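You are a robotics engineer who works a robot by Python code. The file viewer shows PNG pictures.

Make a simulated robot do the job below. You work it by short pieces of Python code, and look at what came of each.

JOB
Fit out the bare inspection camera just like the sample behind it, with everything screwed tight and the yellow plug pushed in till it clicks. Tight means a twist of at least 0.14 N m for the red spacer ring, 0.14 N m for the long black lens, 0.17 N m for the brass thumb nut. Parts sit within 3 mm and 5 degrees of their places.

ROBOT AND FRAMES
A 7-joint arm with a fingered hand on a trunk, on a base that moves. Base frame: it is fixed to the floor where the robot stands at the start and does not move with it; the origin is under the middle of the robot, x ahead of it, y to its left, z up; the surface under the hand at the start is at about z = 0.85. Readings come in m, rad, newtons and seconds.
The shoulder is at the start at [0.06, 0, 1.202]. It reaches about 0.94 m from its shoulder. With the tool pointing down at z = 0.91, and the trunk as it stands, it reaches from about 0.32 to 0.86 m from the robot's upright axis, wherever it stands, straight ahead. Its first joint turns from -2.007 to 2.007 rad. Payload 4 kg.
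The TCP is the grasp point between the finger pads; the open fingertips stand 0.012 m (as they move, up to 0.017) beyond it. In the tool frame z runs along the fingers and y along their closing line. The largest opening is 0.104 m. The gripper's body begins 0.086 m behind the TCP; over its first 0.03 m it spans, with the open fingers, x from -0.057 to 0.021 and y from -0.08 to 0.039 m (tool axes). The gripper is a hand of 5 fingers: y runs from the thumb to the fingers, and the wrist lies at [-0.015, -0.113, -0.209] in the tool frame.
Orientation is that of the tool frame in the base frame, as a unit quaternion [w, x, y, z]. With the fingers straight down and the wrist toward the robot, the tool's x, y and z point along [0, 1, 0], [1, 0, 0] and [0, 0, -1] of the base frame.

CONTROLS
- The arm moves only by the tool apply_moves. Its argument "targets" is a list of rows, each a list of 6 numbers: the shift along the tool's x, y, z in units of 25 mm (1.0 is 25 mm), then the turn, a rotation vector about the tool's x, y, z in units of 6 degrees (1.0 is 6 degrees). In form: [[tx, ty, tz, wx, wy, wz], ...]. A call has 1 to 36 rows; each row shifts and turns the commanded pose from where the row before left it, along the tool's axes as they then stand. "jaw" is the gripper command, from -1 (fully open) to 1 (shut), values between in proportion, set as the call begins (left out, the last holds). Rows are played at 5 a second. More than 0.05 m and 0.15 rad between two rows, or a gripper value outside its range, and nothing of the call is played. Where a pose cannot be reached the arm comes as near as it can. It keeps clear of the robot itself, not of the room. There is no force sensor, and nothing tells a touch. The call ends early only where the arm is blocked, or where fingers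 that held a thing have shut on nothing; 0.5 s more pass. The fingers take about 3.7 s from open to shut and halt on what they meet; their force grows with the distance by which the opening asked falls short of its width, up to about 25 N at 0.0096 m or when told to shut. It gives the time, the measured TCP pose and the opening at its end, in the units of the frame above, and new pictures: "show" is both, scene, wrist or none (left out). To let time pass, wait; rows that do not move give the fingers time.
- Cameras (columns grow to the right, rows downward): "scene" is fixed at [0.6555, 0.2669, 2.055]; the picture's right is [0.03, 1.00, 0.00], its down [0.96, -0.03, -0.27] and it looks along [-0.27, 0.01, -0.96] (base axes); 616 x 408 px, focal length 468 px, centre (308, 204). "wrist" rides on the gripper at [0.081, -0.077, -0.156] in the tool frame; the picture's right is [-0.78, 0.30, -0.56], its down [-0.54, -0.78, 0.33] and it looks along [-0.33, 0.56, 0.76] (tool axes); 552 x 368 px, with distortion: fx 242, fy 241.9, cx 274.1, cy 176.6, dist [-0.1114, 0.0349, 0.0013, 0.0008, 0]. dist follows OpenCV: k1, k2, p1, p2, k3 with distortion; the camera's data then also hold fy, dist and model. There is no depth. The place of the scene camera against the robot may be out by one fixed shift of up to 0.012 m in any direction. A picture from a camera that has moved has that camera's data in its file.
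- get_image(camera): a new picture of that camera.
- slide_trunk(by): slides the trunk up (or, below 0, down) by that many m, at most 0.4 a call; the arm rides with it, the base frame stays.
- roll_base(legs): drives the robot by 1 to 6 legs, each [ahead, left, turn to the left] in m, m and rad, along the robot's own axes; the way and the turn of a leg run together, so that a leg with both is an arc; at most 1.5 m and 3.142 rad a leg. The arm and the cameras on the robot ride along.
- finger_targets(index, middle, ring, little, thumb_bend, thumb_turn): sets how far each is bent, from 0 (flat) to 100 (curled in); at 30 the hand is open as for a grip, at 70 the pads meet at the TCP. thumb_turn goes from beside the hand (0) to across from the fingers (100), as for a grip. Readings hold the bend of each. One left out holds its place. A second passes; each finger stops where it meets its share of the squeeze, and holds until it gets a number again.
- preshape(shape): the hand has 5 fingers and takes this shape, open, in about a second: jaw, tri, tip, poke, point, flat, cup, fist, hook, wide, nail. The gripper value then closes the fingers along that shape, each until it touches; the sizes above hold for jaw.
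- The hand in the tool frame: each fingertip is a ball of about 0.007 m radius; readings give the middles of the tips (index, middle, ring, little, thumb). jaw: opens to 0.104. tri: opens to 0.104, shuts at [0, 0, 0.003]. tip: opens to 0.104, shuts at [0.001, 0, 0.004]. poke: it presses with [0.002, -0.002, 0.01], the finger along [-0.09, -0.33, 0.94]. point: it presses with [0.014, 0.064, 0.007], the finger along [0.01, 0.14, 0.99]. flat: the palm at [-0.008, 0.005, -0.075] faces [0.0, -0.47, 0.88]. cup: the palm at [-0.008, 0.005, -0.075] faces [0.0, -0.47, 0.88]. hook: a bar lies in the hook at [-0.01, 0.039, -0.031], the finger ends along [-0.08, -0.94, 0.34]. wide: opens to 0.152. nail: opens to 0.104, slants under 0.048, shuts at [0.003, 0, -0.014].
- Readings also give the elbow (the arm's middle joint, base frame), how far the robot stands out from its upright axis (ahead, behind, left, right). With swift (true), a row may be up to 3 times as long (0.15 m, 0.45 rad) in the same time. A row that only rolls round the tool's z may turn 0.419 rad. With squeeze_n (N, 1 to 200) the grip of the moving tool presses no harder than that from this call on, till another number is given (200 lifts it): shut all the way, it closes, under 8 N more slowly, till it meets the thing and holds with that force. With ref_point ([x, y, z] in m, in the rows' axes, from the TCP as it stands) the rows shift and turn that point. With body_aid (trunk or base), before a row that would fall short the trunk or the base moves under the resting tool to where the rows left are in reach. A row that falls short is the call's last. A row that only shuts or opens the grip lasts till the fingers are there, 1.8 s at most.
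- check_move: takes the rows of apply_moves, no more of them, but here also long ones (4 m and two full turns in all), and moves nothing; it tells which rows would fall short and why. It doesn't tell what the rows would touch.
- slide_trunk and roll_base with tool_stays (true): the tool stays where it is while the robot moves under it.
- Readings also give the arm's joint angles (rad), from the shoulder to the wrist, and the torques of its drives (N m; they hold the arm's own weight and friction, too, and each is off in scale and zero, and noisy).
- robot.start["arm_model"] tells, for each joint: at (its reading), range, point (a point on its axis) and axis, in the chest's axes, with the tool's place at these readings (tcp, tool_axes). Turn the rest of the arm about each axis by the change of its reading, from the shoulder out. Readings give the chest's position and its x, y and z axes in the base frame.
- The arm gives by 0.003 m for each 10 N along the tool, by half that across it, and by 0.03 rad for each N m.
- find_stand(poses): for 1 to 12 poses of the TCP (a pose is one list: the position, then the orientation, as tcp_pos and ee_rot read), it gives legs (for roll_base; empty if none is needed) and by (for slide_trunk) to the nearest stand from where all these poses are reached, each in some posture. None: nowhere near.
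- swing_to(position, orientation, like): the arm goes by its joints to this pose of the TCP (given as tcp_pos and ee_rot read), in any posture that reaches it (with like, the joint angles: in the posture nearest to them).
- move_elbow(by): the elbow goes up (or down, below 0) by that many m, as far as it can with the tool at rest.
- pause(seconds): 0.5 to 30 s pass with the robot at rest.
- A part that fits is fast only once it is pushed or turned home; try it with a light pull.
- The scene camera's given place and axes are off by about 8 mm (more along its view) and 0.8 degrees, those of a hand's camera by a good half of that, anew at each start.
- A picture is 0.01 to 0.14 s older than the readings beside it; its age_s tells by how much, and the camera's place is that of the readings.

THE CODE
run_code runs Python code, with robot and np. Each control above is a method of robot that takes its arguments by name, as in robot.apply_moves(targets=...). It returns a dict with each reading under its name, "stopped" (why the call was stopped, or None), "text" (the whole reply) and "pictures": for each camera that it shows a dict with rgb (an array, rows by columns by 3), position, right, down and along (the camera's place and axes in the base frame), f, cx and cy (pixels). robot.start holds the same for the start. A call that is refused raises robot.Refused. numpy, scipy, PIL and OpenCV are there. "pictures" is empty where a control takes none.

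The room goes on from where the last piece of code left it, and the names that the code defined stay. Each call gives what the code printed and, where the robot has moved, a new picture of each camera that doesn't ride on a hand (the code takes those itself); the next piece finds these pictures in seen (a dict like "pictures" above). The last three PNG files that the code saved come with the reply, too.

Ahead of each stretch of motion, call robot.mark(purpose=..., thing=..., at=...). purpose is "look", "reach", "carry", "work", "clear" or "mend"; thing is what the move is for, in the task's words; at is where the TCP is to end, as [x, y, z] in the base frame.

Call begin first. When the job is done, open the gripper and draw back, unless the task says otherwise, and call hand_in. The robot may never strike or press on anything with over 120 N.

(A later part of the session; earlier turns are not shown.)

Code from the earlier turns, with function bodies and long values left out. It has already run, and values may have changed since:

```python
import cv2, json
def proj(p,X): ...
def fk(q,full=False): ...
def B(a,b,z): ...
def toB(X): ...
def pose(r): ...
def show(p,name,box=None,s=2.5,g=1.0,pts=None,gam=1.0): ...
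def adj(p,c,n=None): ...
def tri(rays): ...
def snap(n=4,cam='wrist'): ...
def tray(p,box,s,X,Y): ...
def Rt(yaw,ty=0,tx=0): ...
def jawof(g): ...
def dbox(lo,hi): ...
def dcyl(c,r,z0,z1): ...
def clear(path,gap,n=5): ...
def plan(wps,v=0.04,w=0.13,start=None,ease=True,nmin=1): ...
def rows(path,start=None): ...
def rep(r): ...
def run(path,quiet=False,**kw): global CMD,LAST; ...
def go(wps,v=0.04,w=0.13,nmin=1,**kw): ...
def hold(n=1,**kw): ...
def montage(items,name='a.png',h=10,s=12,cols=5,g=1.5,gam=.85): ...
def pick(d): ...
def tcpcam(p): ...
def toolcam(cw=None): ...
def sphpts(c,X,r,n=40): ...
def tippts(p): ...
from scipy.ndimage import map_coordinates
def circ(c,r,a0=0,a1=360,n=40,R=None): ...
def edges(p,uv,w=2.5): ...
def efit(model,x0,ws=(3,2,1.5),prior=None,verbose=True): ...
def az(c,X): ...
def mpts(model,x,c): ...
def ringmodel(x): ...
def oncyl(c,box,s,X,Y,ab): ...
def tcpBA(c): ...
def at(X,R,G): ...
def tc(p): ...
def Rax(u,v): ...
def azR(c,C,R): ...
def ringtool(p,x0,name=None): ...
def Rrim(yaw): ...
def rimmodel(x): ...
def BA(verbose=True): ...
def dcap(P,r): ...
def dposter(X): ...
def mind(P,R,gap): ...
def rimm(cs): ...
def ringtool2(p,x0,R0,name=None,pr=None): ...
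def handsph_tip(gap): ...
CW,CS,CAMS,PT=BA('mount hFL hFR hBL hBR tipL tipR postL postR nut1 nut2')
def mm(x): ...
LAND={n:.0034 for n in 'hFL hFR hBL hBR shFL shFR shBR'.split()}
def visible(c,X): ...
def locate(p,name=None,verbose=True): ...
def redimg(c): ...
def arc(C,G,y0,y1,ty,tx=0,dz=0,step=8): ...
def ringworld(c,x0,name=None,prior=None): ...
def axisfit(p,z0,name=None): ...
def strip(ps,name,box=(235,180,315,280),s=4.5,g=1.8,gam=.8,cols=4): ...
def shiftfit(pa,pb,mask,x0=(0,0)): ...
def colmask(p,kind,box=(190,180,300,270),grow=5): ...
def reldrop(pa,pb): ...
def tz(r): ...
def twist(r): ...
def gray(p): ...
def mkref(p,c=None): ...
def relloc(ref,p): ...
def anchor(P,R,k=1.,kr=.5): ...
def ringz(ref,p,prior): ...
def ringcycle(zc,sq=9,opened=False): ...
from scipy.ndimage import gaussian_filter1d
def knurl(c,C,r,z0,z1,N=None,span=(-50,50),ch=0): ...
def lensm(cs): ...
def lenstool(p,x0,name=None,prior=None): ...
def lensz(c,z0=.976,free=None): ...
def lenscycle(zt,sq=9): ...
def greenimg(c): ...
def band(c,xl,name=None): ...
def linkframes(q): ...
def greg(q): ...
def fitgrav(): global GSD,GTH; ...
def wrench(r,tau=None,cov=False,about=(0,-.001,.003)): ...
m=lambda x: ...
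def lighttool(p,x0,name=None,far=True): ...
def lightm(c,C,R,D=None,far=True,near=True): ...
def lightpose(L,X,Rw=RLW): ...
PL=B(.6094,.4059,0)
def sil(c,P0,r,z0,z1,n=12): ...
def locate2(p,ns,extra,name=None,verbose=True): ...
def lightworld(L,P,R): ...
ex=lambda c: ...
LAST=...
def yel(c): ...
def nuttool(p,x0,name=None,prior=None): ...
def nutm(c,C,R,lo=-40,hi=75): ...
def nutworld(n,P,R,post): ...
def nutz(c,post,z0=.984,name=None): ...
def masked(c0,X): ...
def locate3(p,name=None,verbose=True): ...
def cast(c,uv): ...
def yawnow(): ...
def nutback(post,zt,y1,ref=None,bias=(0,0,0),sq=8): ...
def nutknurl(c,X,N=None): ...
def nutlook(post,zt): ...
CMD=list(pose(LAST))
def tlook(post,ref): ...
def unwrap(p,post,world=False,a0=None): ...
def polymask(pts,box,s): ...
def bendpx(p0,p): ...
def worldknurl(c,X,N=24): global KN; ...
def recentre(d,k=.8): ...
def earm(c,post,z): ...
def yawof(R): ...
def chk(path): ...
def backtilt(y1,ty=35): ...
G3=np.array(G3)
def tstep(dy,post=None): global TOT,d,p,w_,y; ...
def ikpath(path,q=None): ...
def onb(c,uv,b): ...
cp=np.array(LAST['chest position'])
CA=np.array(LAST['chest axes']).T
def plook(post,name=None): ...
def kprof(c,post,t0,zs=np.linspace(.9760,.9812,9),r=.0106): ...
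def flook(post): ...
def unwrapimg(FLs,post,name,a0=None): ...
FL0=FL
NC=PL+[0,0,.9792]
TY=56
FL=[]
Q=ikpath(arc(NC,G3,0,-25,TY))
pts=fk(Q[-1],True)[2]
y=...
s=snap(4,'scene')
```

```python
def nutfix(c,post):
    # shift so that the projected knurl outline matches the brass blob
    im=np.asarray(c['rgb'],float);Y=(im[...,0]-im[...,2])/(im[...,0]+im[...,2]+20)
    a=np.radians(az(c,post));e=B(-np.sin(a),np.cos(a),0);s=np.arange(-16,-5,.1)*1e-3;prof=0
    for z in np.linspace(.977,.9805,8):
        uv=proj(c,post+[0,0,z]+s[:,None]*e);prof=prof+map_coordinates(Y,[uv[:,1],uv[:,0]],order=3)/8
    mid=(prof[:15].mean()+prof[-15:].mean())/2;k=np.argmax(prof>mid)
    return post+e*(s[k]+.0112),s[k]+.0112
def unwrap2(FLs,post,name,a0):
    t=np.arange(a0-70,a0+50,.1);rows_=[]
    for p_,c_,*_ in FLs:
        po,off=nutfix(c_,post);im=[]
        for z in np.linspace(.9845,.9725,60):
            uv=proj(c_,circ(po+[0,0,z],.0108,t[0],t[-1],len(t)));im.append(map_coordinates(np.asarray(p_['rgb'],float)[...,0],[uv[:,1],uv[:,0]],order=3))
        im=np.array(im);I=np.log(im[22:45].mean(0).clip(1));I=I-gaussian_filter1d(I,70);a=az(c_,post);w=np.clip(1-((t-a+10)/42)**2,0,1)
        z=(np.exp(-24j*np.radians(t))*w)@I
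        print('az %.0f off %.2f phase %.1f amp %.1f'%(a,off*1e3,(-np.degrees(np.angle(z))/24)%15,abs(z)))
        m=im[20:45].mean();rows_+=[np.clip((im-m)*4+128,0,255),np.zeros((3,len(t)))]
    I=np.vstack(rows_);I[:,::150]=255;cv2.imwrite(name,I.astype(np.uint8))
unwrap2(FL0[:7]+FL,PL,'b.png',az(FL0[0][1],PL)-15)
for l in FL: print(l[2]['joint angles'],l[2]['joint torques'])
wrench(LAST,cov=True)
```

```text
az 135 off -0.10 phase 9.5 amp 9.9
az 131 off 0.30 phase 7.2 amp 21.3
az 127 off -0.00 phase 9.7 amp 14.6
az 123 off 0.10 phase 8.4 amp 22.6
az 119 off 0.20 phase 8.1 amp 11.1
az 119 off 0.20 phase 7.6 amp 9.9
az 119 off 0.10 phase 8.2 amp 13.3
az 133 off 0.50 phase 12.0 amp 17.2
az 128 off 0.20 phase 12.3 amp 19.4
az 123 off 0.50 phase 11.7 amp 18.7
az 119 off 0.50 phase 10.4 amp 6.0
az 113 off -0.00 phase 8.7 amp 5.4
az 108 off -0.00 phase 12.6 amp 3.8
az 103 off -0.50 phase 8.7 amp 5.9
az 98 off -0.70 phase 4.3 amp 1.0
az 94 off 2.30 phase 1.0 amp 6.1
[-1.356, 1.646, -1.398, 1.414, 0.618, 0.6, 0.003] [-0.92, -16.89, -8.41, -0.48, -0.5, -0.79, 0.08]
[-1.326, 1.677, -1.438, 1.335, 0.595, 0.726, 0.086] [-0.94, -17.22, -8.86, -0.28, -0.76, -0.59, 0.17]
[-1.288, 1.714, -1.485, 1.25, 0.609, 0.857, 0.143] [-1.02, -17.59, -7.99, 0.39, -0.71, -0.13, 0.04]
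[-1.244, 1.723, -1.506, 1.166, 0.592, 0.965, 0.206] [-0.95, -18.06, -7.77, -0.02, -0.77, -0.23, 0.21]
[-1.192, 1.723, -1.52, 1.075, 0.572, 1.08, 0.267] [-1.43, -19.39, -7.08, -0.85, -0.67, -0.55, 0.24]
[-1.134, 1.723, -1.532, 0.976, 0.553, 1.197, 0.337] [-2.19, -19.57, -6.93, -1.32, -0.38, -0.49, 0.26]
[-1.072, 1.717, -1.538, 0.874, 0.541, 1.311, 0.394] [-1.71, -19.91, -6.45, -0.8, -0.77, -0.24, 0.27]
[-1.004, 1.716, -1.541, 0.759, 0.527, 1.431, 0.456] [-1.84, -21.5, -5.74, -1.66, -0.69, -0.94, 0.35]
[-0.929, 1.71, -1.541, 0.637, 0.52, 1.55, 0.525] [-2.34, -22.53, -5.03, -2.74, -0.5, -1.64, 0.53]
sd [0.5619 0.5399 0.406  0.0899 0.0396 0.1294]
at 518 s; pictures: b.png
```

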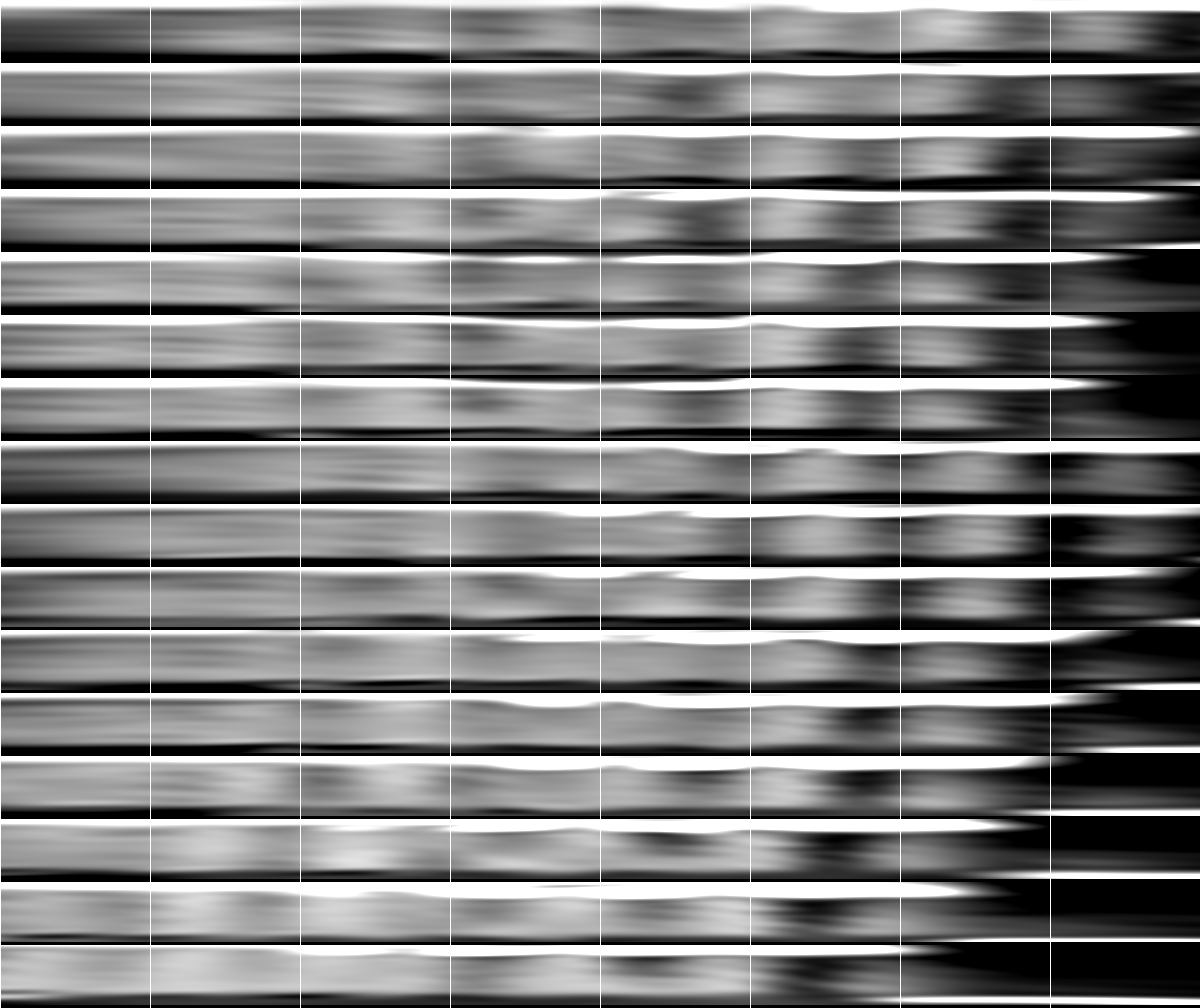

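```python
CMD[0]=CMD[0]+Rt(y)@np.array([.001,0,0])
run([at(NC,Rt(y,TY),G3)]*4+arc(NC,G3,y,y-3,TY),jaw=jawof(.034),quiet=True);y-=3
p,d=flook(PL)
run(arc(NC,G3,y,y-3,TY),quiet=True);y-=3
p,d=flook(PL)
unwrap2(FL[-5:],PL,'b.png',az(FL0[0][1],PL)-15)
strip([l[0] for l in FL[-3:]],'a.png',(240,185,310,265),6)
```

```text
yaw -23.1 nut-pinch [ 2.8 -1.3 -0.4] knurl [9.62 3.79] [ 0.5    0.3   -0.1    0.068 -0.001  0.232] gap 0.0376 [[0.001, 0.025, 0.0027], [0.0005, -0.024, 0.0039]] [-1.09, 0.29, 0.13] (array([-4.5, 13.2]), array([ 5.6, -4.9]))
yaw -26.1 nut-pinch [ 3.5 -2.  -2. ] knurl [7.66 4.42] [ 0.5    0.2   -0.4    0.038 -0.003  0.225] gap 0.0376 [[0.001, 0.025, 0.0027], [0.0005, -0.024, 0.0039]] [-1.13, 0.38, 0.14] (array([-4.2, 12.3]), array([ 2.5, -1.7]))
az 103 off -0.50 phase 8.7 amp 5.9
az 98 off -0.70 phase 4.3 amp 1.0
az 94 off 2.30 phase 1.0 amp 6.1
az 90 off -0.40 phase 11.7 amp 7.1
az 87 off -0.10 phase 13.8 amp 3.5
at 521 s; pictures: scene, b.png, a.png
```

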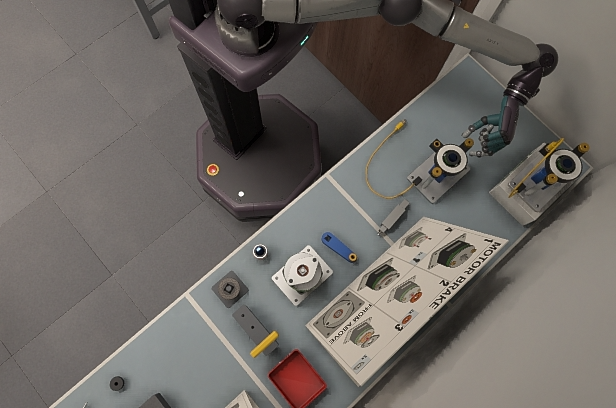

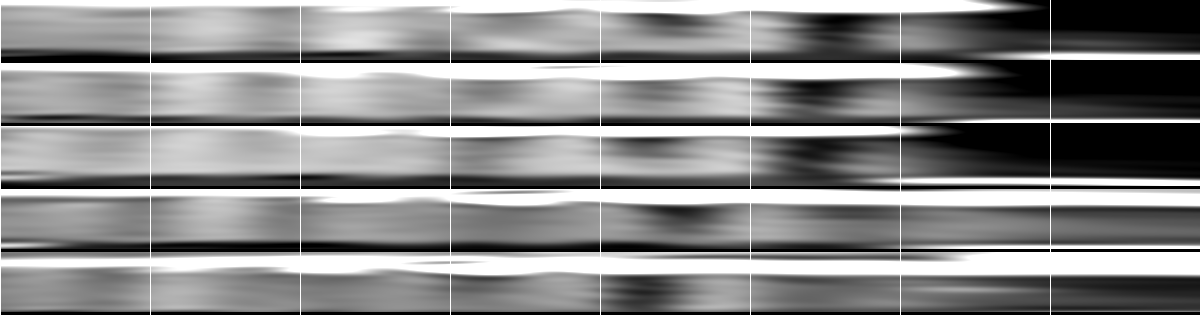

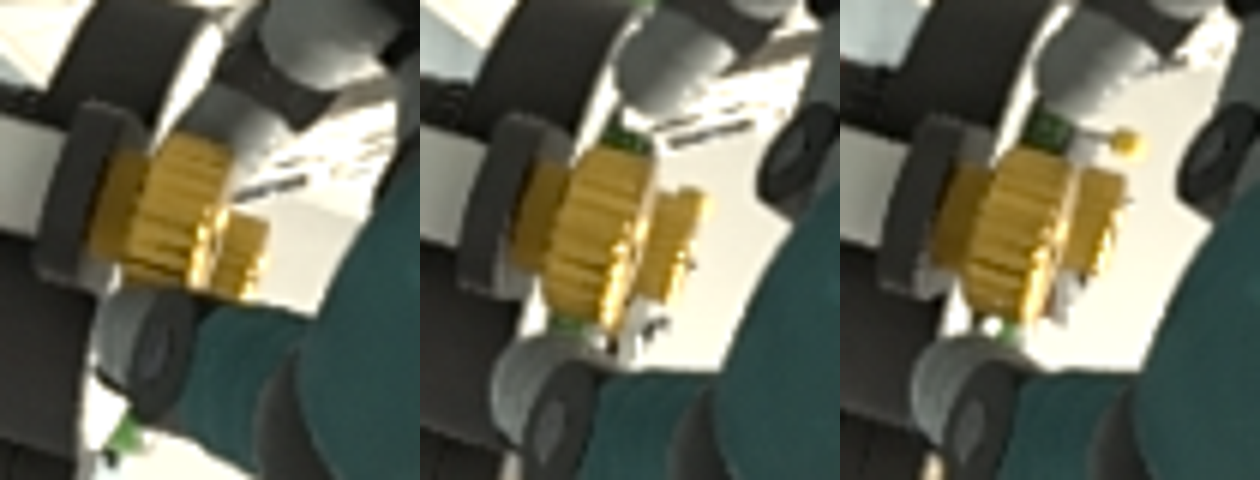

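```python
GR=np.array([.0005,-.006,-.0126]);NC=PL+[0,0,.9795]
pth=[at(NC,Rt(y+(8-y)*s,TY+(75-TY)*s),G3+(GR-G3)*s) for s in np.cumsum([.5,1,1,1,1,1,.5])/6];y=8;TY=75
clear(pth,.034,8);Q=ikpath(pth);pts=fk(Q[-1],True)[2];print(Q[-1].round(2),toB(cp+pts[[3,5,6]]@CA.T).round(3).tolist())
CMD[0]=CMD[0]-Rt(-26)@np.array([.0015,-.001,0])
run(pth)
RL=[]
def rlook(post,zoom=(440,105,510,175),name='c.png'):
    p=snap(5);c=locate3(p,verbose=False)[0];P,R=tcpBA(c);Ry=Rt(yawof(R));RL.append((p,c,LAST));K=post+[0,0,.9786]
    T=P+R@np.array(LAST['fingertips'][4]);w=wrench(LAST,about=R.T@(K-P))
    print('hand',(Ry.T@(P+R@GR-K)*1000).round(1),'thumb tip',(Ry.T@(T-K)*1000).round(1),'in tool',LAST['fingertips'][4],LAST['bend'][4:],'w',w)
    s=snap(5,'scene');cs=adj(s,CS);RL[-1]+=(s,)
    show(s,name,zoom,12,1.5,gam=.8,pts=np.vstack([proj(cs,circ(post+[0,0,.9828],.0107,n=24)),proj(cs,np.array([K,T]))]))
    return p,w
p,w=rlook(PL)
show(p,'a.png',(240,185,330,275),10,1.6,gam=.8,pts=np.vstack([tippts(p)]+[proj(RL[-1][1],circ(PL+[0,0,z],.0107,n=40)) for z in(.9828,.9745)]))
locate3(p,'b.png');
```

```text
clear light (0.0011, 6, [0.0, -0.024, 0.004])
  clear ears (0.0017, 6, [0.0, -0.024, 0.004])
  clear studL (0.0112, 6, [0.0, -0.027, -0.01])
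  clear postL (0.0152, 3, [0.0, -0.024, 0.004])
  clear lens (0.0177, 6, [0.0, -0.024, 0.004])
  clear sock (0.0287, 6, [0.0, -0.024, 0.004])
  clear wall (0.0586, 0, [-0.015, -0.113, -0.209])
  clear body (0.0605, 6, [0.0, -0.024, 0.004])
[-1.23  1.87 -1.56  1.06  0.41  1.04  0.22] [[0.147, 0.477, 1.098], [0.478, 0.576, 1.043], [0.527, 0.529, 1.029]]
t 523.3 stop None tcpB [0.6179 0.3941 0.9762] err mm [ 0.9 -0.5 -0.5] rot deg [-0.15  0.1  -0.24] gap 0.0376
   tips [[0.001, 0.025, 0.0027], [-0.0094, -0.0036, -0.0469], [0.0005, -0.024, 0.0039]] q [-1.223, 1.833, -1.497, 1.065, 0.326, 1.025, 0.257] tau [-0.76, -18.32, -6.67, 2.01, -1.08, 0.09, 0.06] cz 1.2026
hand [-3.2  0.2  0.5] thumb tip [-19.1 -17.8   4.8] in tool [0.0005, -0.024, 0.0039] [56.0, 100.0] w [-0.3   -0.6   -0.    -0.032  0.011 -0.124]
   off cmd mm [ 0.5 -3.2 -1.5] [ 0.16  0.22 -0.32]
at 523 s; pictures: scene, c.png, a.png, b.png
```

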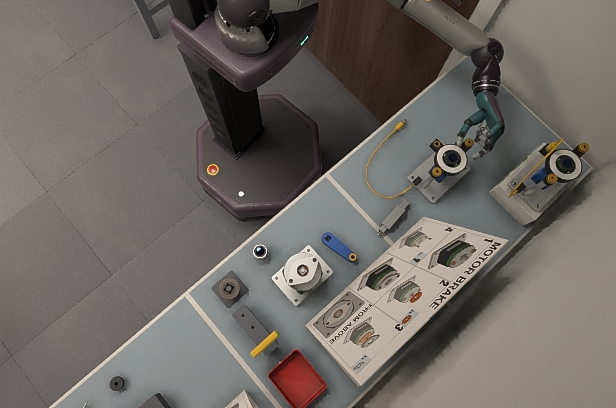

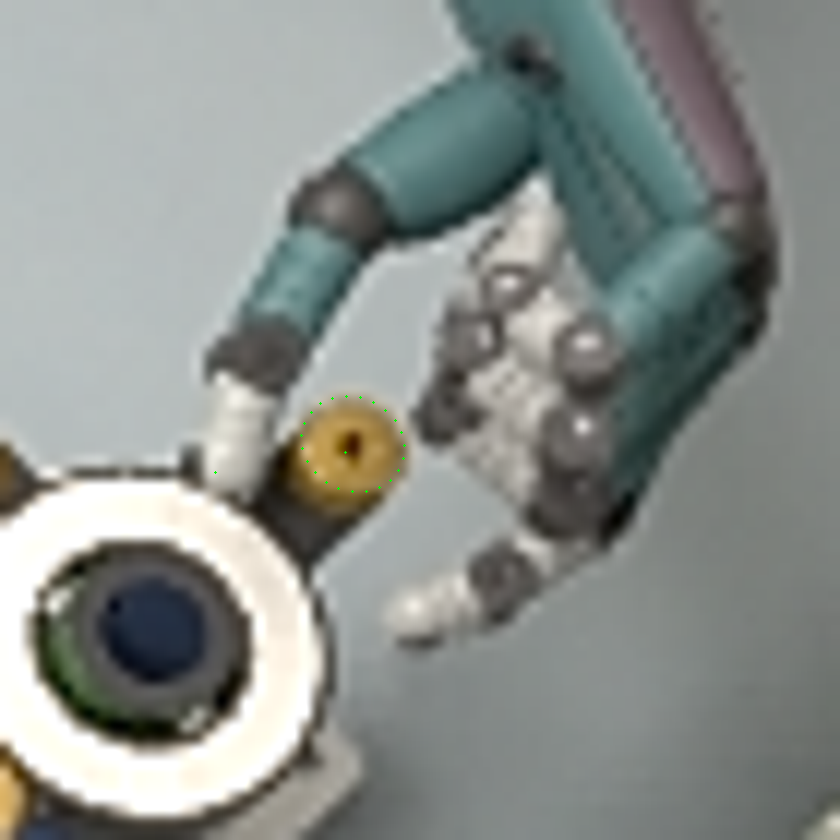

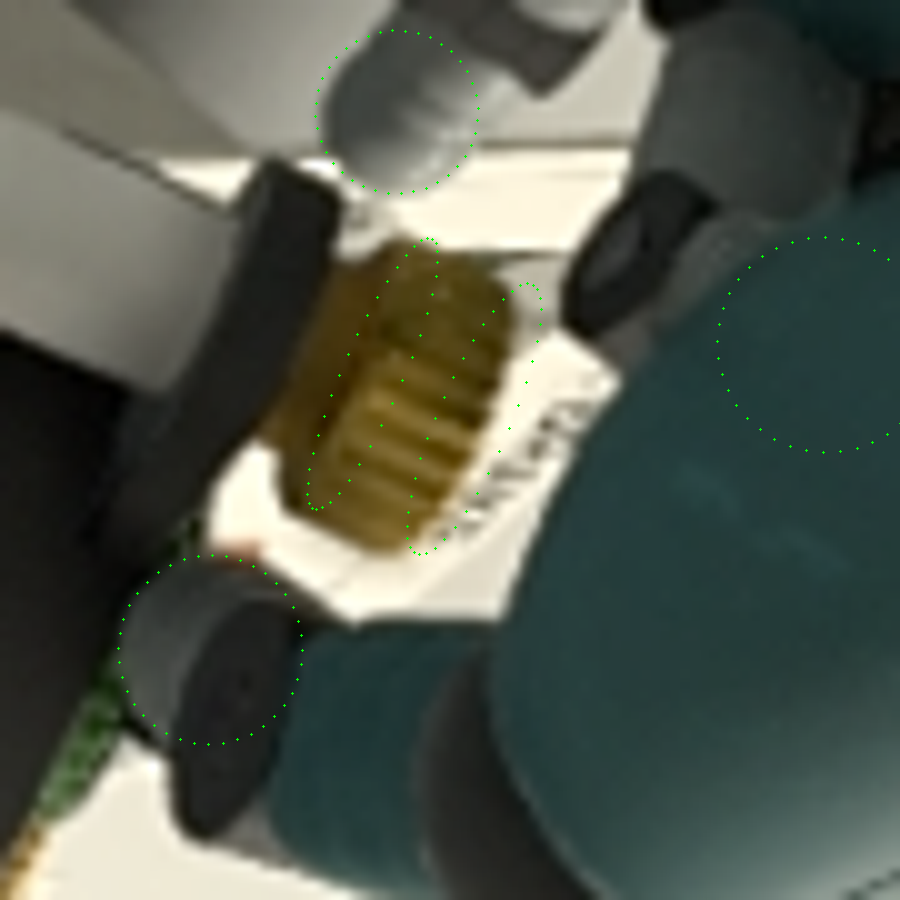

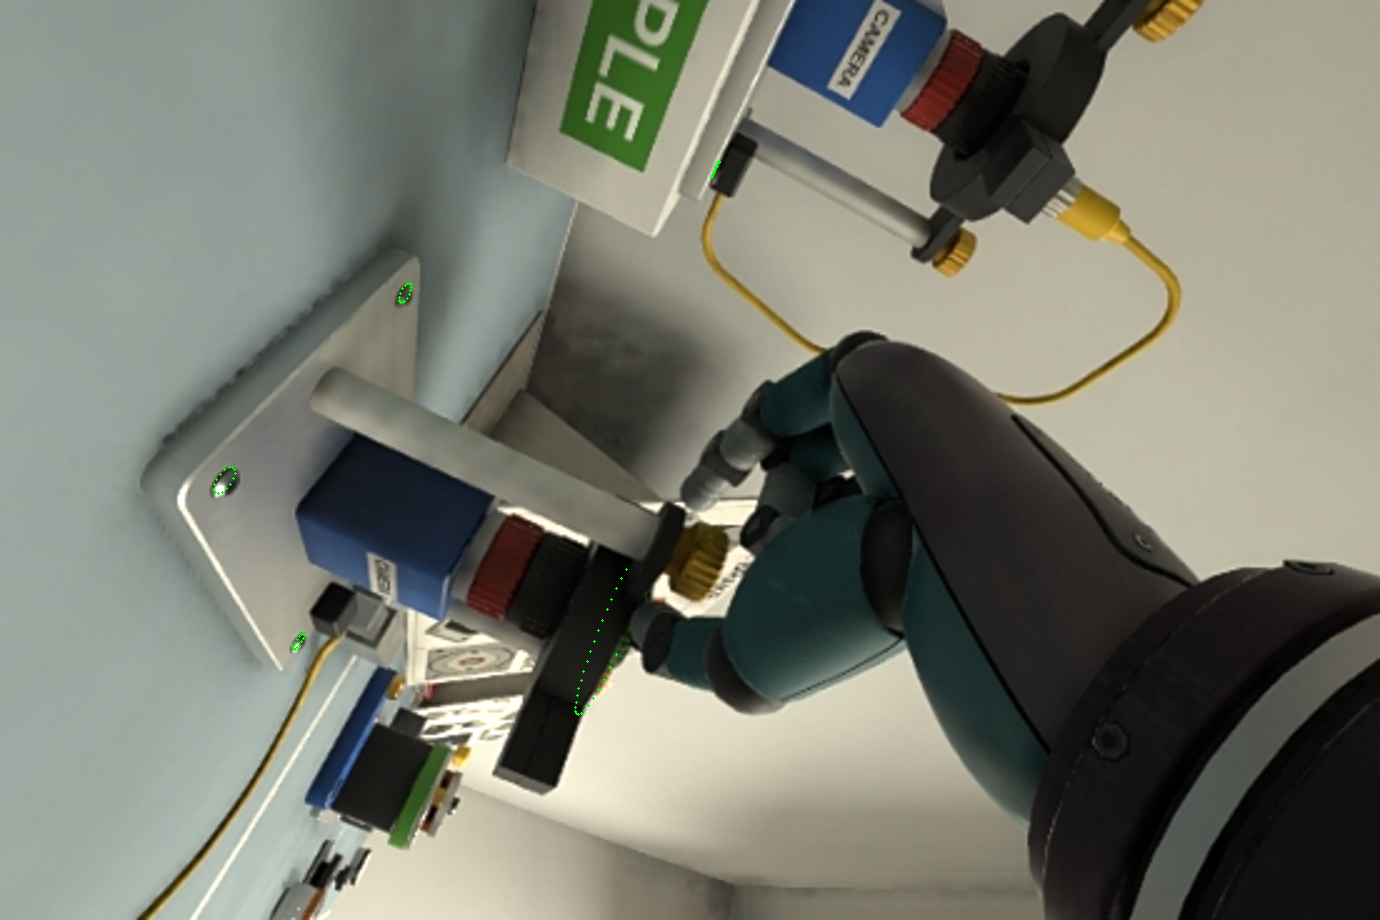

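```python
def sil(c,post,r,z0,z1,sides=(-1,1),n=16):
    a=np.radians(az(c,post));e=B(-np.sin(a),np.cos(a),0)
    return [post+s*r*e+np.outer(np.linspace(z0,z1,n),[0,0,1]) for s in sides]
def locside(p,post,name=None,rp=None,x0=None):
    c0=adj(p,CW);ns=[n for n in('hFL','hBL','hFR','hBR') if visible(c0,PT[n])]
    def m(x):
        c=adj(p,CW,x[:6]);a=az(c,post);r=RPOST+x[6]
        segs=[circ(PT[n]-[0,0,.0003],LAND[n],n=16) for n in ns]+sil(c,post,r,.875,.955)+[circ(post+[0,0,ZTOP],.0107,a-70,a+25,16)]
        return [(c,s) for s in segs]
    x=efit(m,np.zeros(7) if x0 is None else x0,ws=(4,2.5,1.5,1.2),prior=[.0015]*3+[.003]*3+[rp or 1e-5],verbose=False);c=adj(p,CW,x[:6])
    if name: show(p,name,(50,80,330,320),4.2,g=1.5,pts=mpts(m,x,c))
    if rp: print('post r',RPOST+x[6])
    return c
RPOST=.0065;ZTOP=.9826
for pp in (FL0[0][0],FL[0][0],p):
    c=locside(pp,PL,'b.png',.002);P,R=tcpBA(c);print((toB(P-np.array(pp['r']['tcp_pos']))*1000).round(1),(toB(tcpBA(locate3(pp,verbose=False)[0])[0]-np.array(pp['r']['tcp_pos']))*1000).round(1))
```

```text
post r 0.007102368516621344
[-0.8  0.2 -0.1] [-0.9  0.   0.3]
post r 0.007020238678541762
[-0.4 -0.6 -0.2] [-1.2 -1.   0.6]
post r 0.007091640583332694
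[-0.7 -0.7 -0.1] [-0.3 -2.7 -1. ]
at 523 s; pictures: b.png
```

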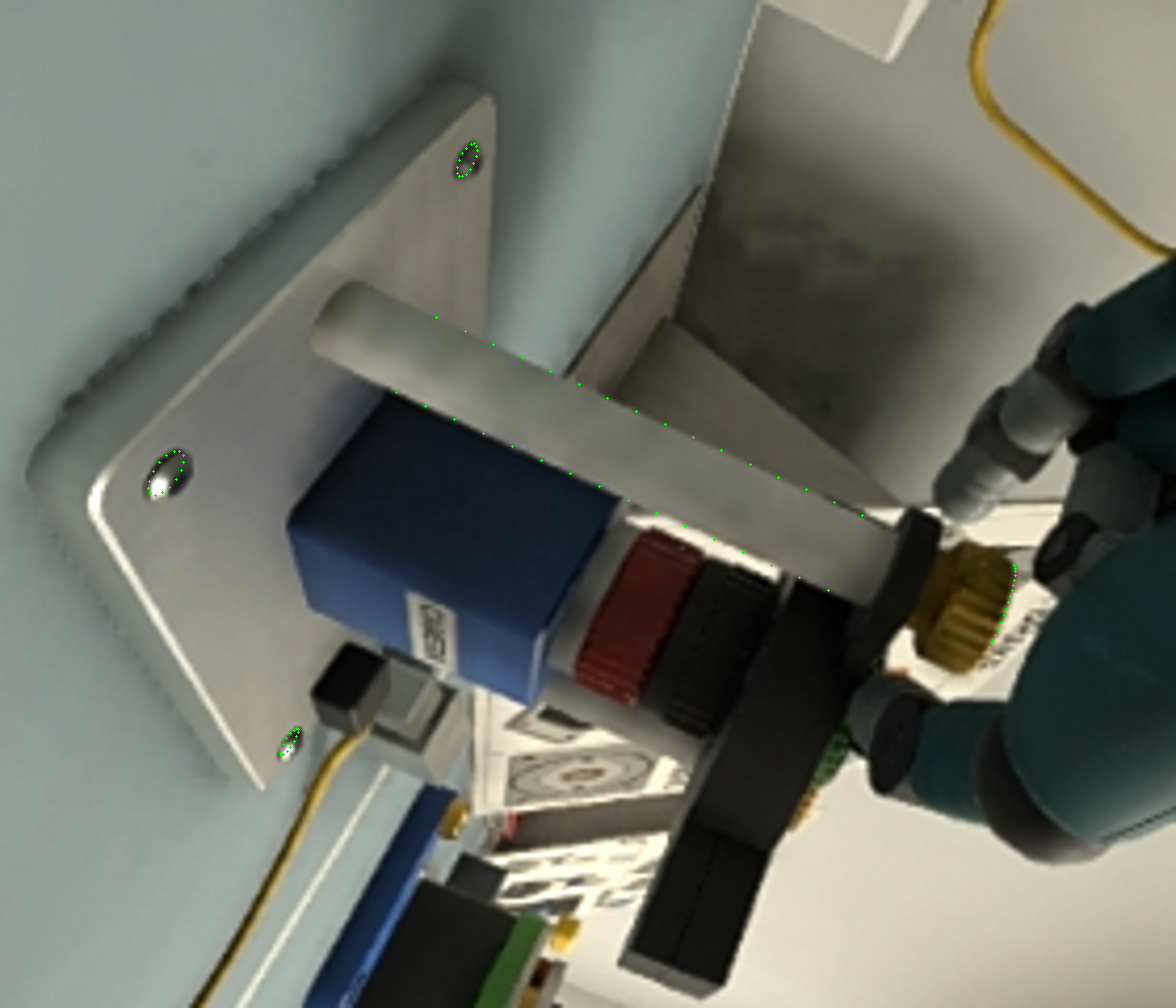

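```python
RPOST=.00707
def rlook(post,zoom=(440,105,510,175),name='c.png'):
    p=snap(5);c=locside(p,post);P,R=tcpBA(c);Ry=Rt(yawof(R));K=post+[0,0,.9786]
    T=P+R@np.array(LAST['fingertips'][4]);w=wrench(LAST,about=R.T@(K-P))
    print('hand',(Ry.T@(P+R@GR-K)*1000).round(1),'thumb tip',(Ry.T@(T-K)*1000).round(1),'in tool',LAST['fingertips'][4],LAST['bend'][4:],'w',w,LAST['stopped'])
    s=snap(5,'scene');cs=adj(s,CS);RL.append((p,c,LAST,s))
    show(s,name,zoom,12,1.5,gam=.8,pts=np.vstack([proj(cs,circ(post+[0,0,.9828],.0107,n=24)),proj(cs,np.array([K,T]))]))
    return p,w
RL=[];p,w=rlook(PL)
C0=CMD[0].copy();Rp=Rt(y)
def push(*vs): return run([(C0+Rp@np.array(v)/1000,CMD[1]) for v in vs],quiet=True)
push([-2,2,0],[-1.5,4,0],[.5,7.5,0],[3,11,0])
p,w=rlook(PL)
strip([l[0] for l in RL],'a.png',(240,185,330,275),7)
```

```text
hand [-1.2  0.1 -0.4] thumb tip [-17.1 -17.9   3.9] in tool [0.0005, -0.024, 0.0039] [56.0, 100.0] w [-0.3   -0.6   -0.    -0.032  0.011 -0.123] None
hand [ 0.1 10.3  0.3] thumb tip [-15.4 -13.2   2.6] in tool [-0.0012, -0.0295, 0.003] [55.0, 100.0] w [ 2.1    4.4    0.3   -0.     0.001  0.123] None
at 525 s; pictures: scene, c.png, a.png
```

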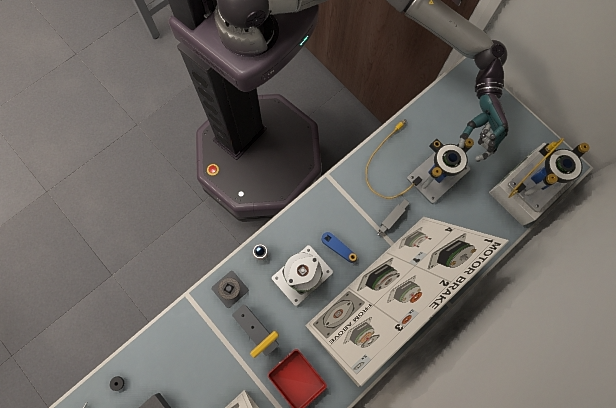

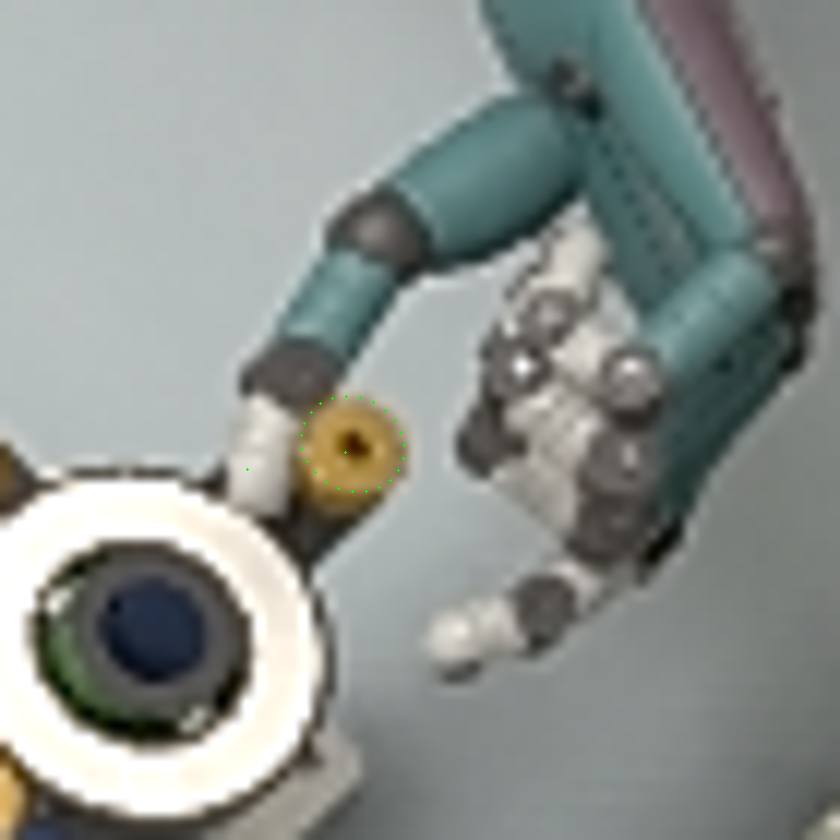

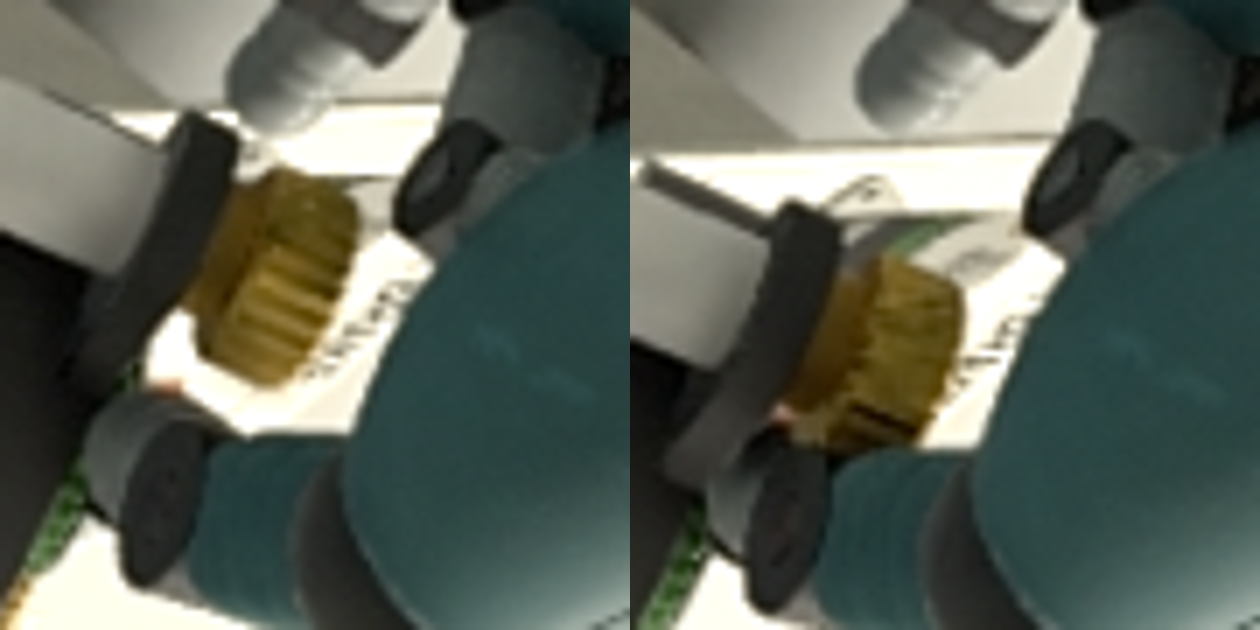

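```python
push([6,15.5,0],[9,20,0])
p,w=rlook(PL)
strip([l[0] for l in RL[-2:]],'a.png',(240,195,330,285),7)
```

```text
hand [ 0.8 12.9  0.2] thumb tip [-14.8 -16.6   2.3] in tool [-0.0014, -0.0355, 0.003] [52.0, 100.0] w [ 7.6   16.7    0.6   -0.002  0.008  0.185] None
at 527 s; pictures: scene, c.png, a.png
```

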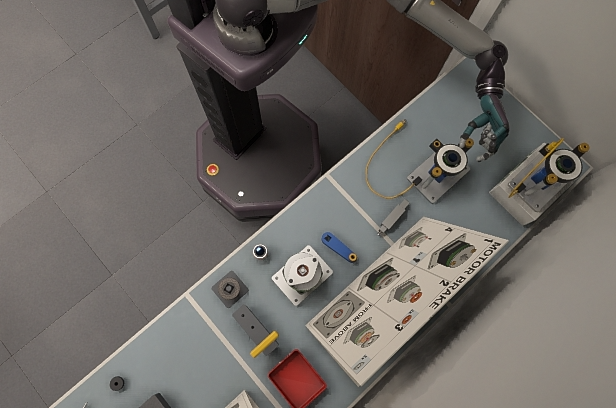

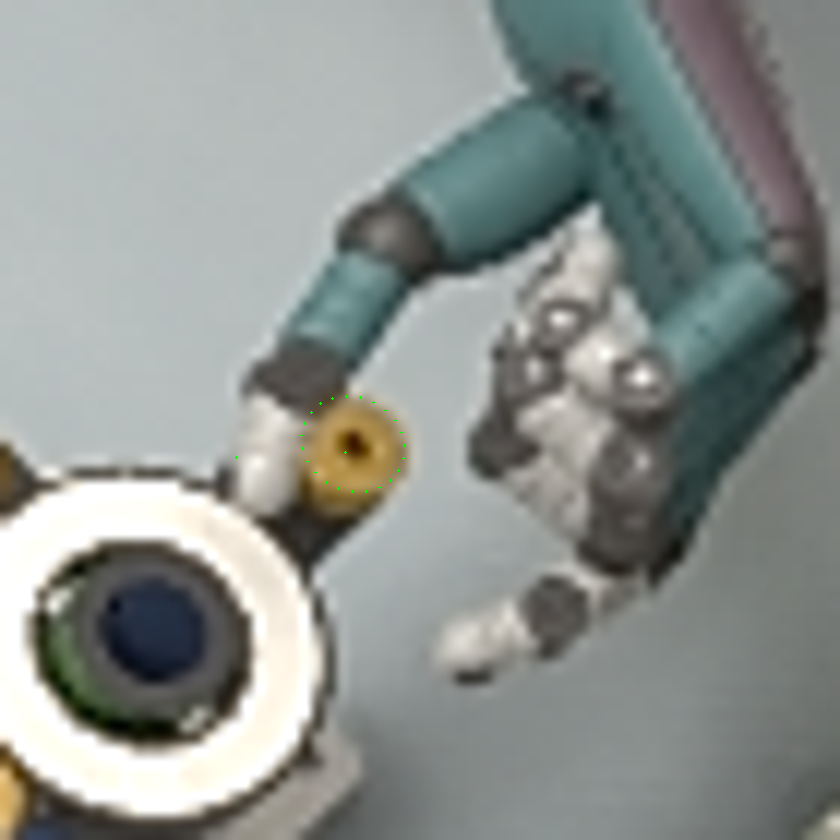

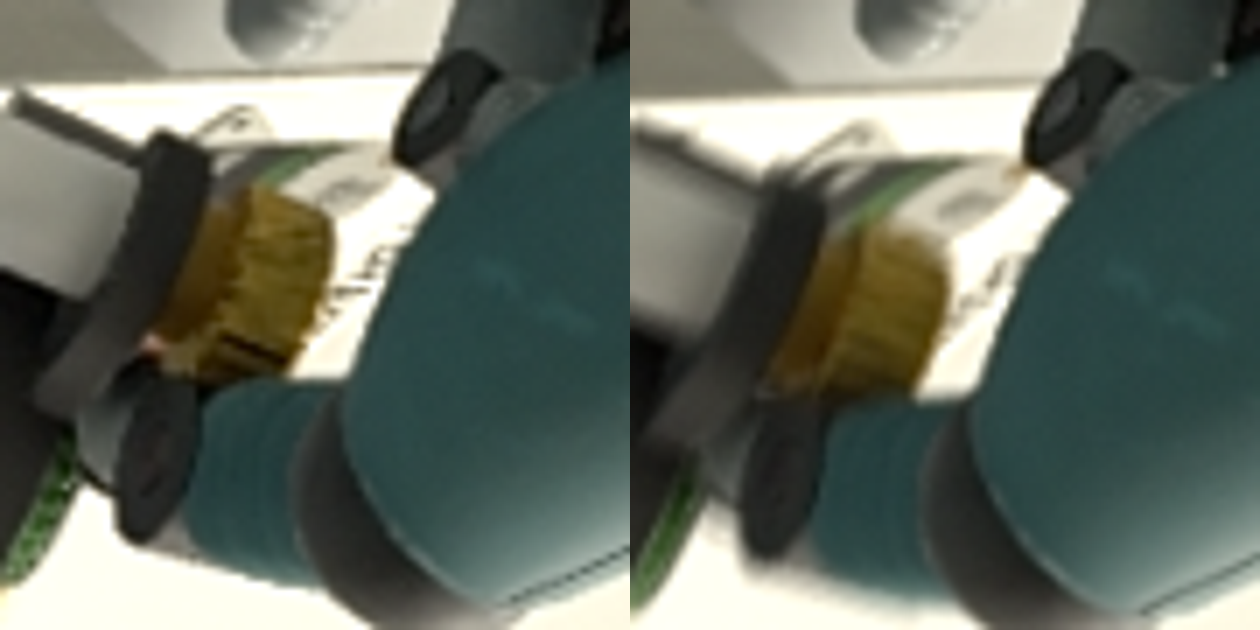

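```python
LAST=robot.pause(seconds=.5);print(LAST['clock'],LAST['finger_gap'],LAST['fingertips'][0])
p,w=rlook(PL)
strip([l[0] for l in RL[-2:]],'a.png',(240,195,330,285),7)
```

```text
527.5 0.0393 [0.001, 0.025, 0.0027]
hand [ 0.5 12.2  0.4] thumb tip [-14.7 -10.4   2.9] in tool [-0.0009, -0.0286, 0.0028] [55.0, 100.0] w [10.1   25.9    0.8   -0.049 -0.001 -0.048] None
at 527 s; pictures: scene, c.png, a.png
```

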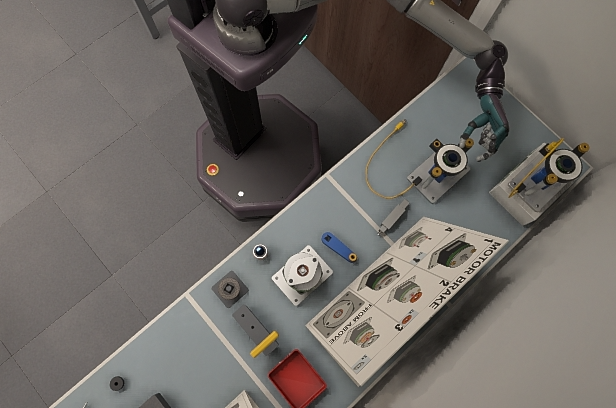

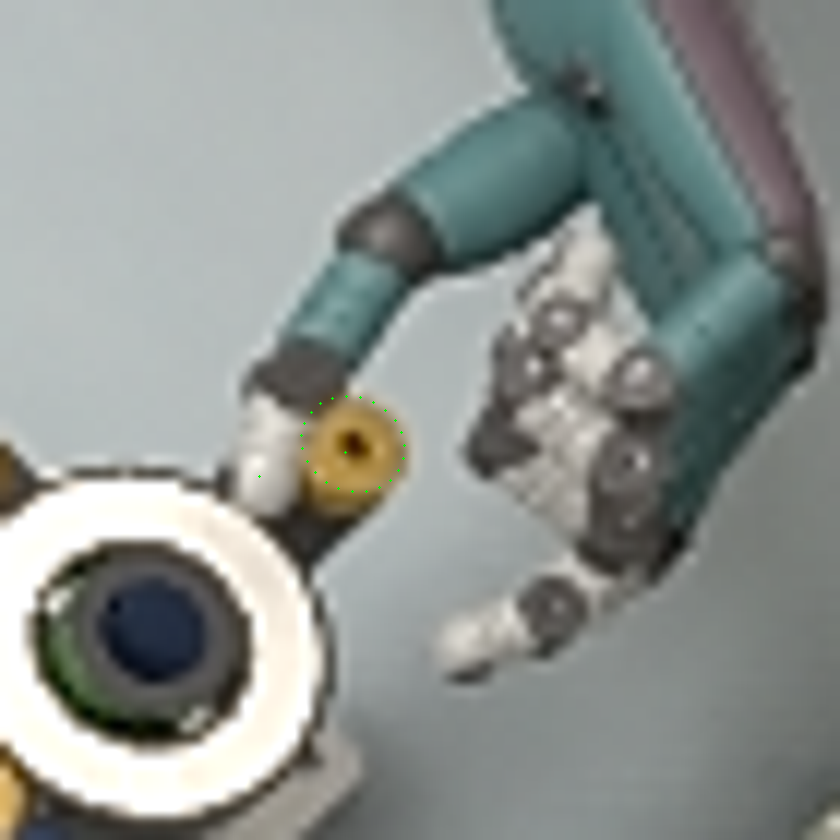

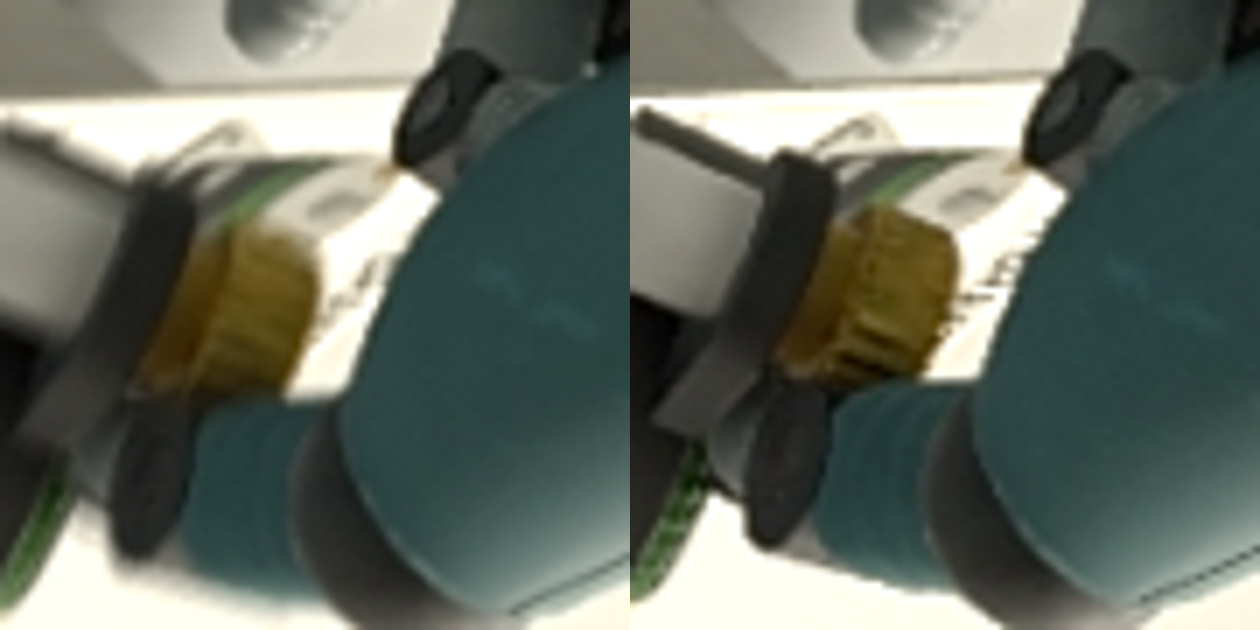

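```python
def ft(w,ang=22):
    a=np.radians(ang);print('   N %.1f Ft %.1f'%(w[0]*np.sin(a)+w[1]*np.cos(a),w[0]*np.cos(a)-w[1]*np.sin(a)))
push([13,21,0],[17,21.5,0],[17,21.5,0])
p,w=rlook(PL);ft(w)
strip([l[0] for l in RL[-2:]],'a.png',(240,195,330,285),7)
unwrap2([RL[0],RL[1],RL[3],RL[4]],PL,'b.png',az(FL0[0][1],PL)-15)
```

```text
hand [ 4.  12.5  0.6] thumb tip [-12.2 -11.9   1.7] in tool [-0.0025, -0.0304, 0.0034] [55.0, 100.0] w [16.7   28.4   -0.5   -0.053 -0.011  0.214] None
   N 32.6 Ft 4.8
az 122 off 0.20 phase 5.8 amp 37.7
az 119 off 0.30 phase 12.1 amp 19.4
az 118 off 0.50 phase 12.0 amp 41.3
az 117 off 0.30 phase 13.2 amp 60.9
at 528 s; pictures: scene, c.png, a.png, b.png
```

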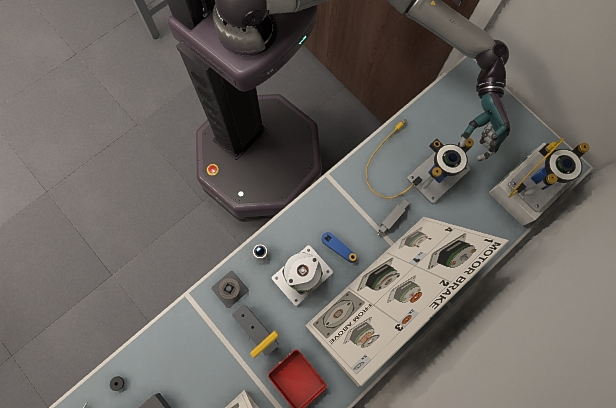

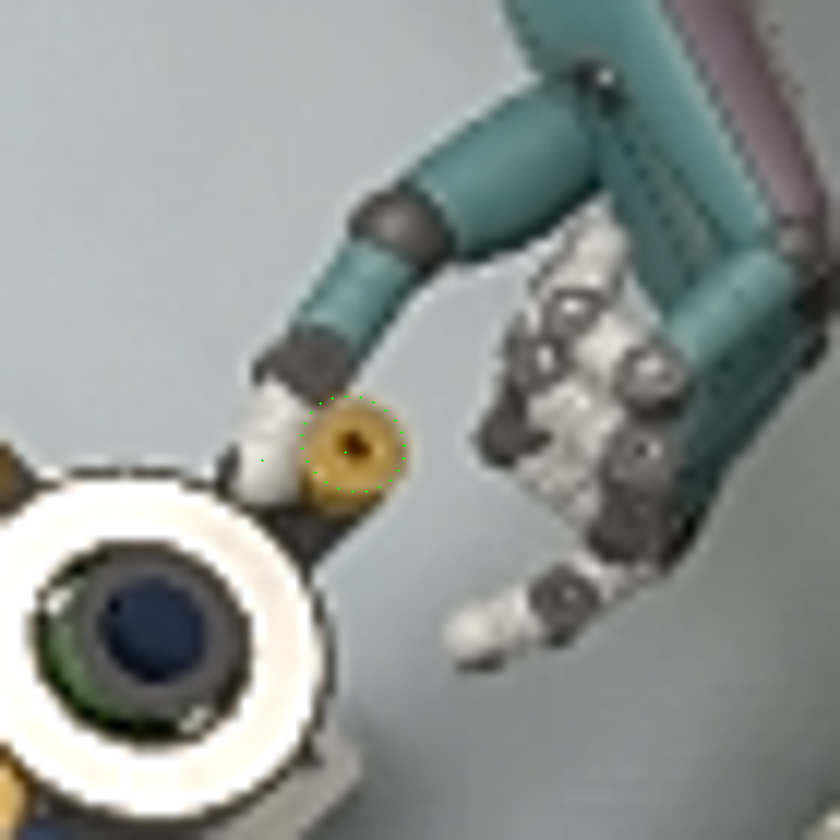

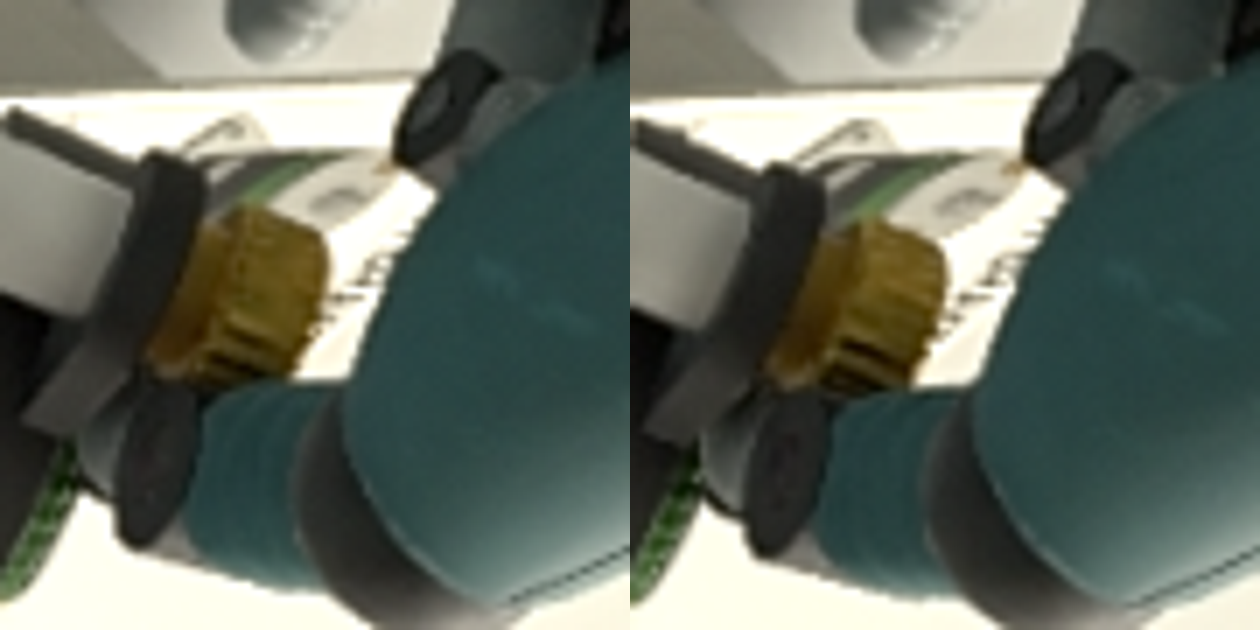

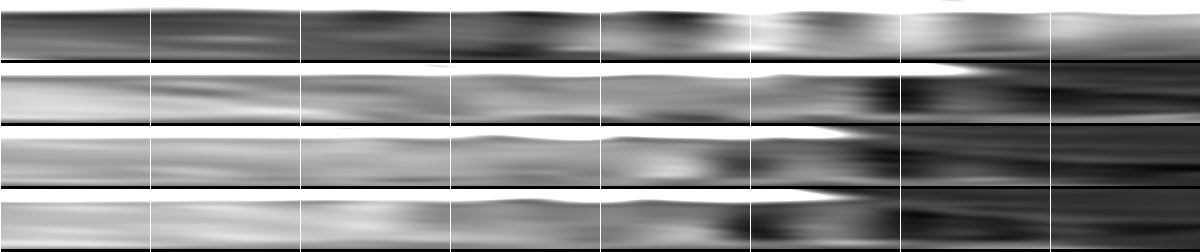

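```python
push([20,22,0])
p,w=rlook(PL);ft(w,17)
strip([l[0] for l in RL[-2:]],'a.png',(240,195,330,285),7)
unwrap2([RL[1]]+RL[3:],PL,'b.png',az(FL0[0][1],PL)-15)
```

```text
hand [ 5.5 12.6  0.5] thumb tip [-11.1 -13.6   3.9] in tool [-0.0004, -0.0322, 0.0043] [55.0, 100.0] w [18.4   30.5    0.5   -0.013 -0.022  0.499] None
   N 34.5 Ft 8.7
az 119 off 0.30 phase 12.1 amp 19.4
az 118 off 0.50 phase 12.0 amp 41.3
az 117 off 0.30 phase 13.2 amp 60.9
az 117 off 0.30 phase 13.2 amp 48.8
at 529 s; pictures: scene, c.png, a.png, b.png
```

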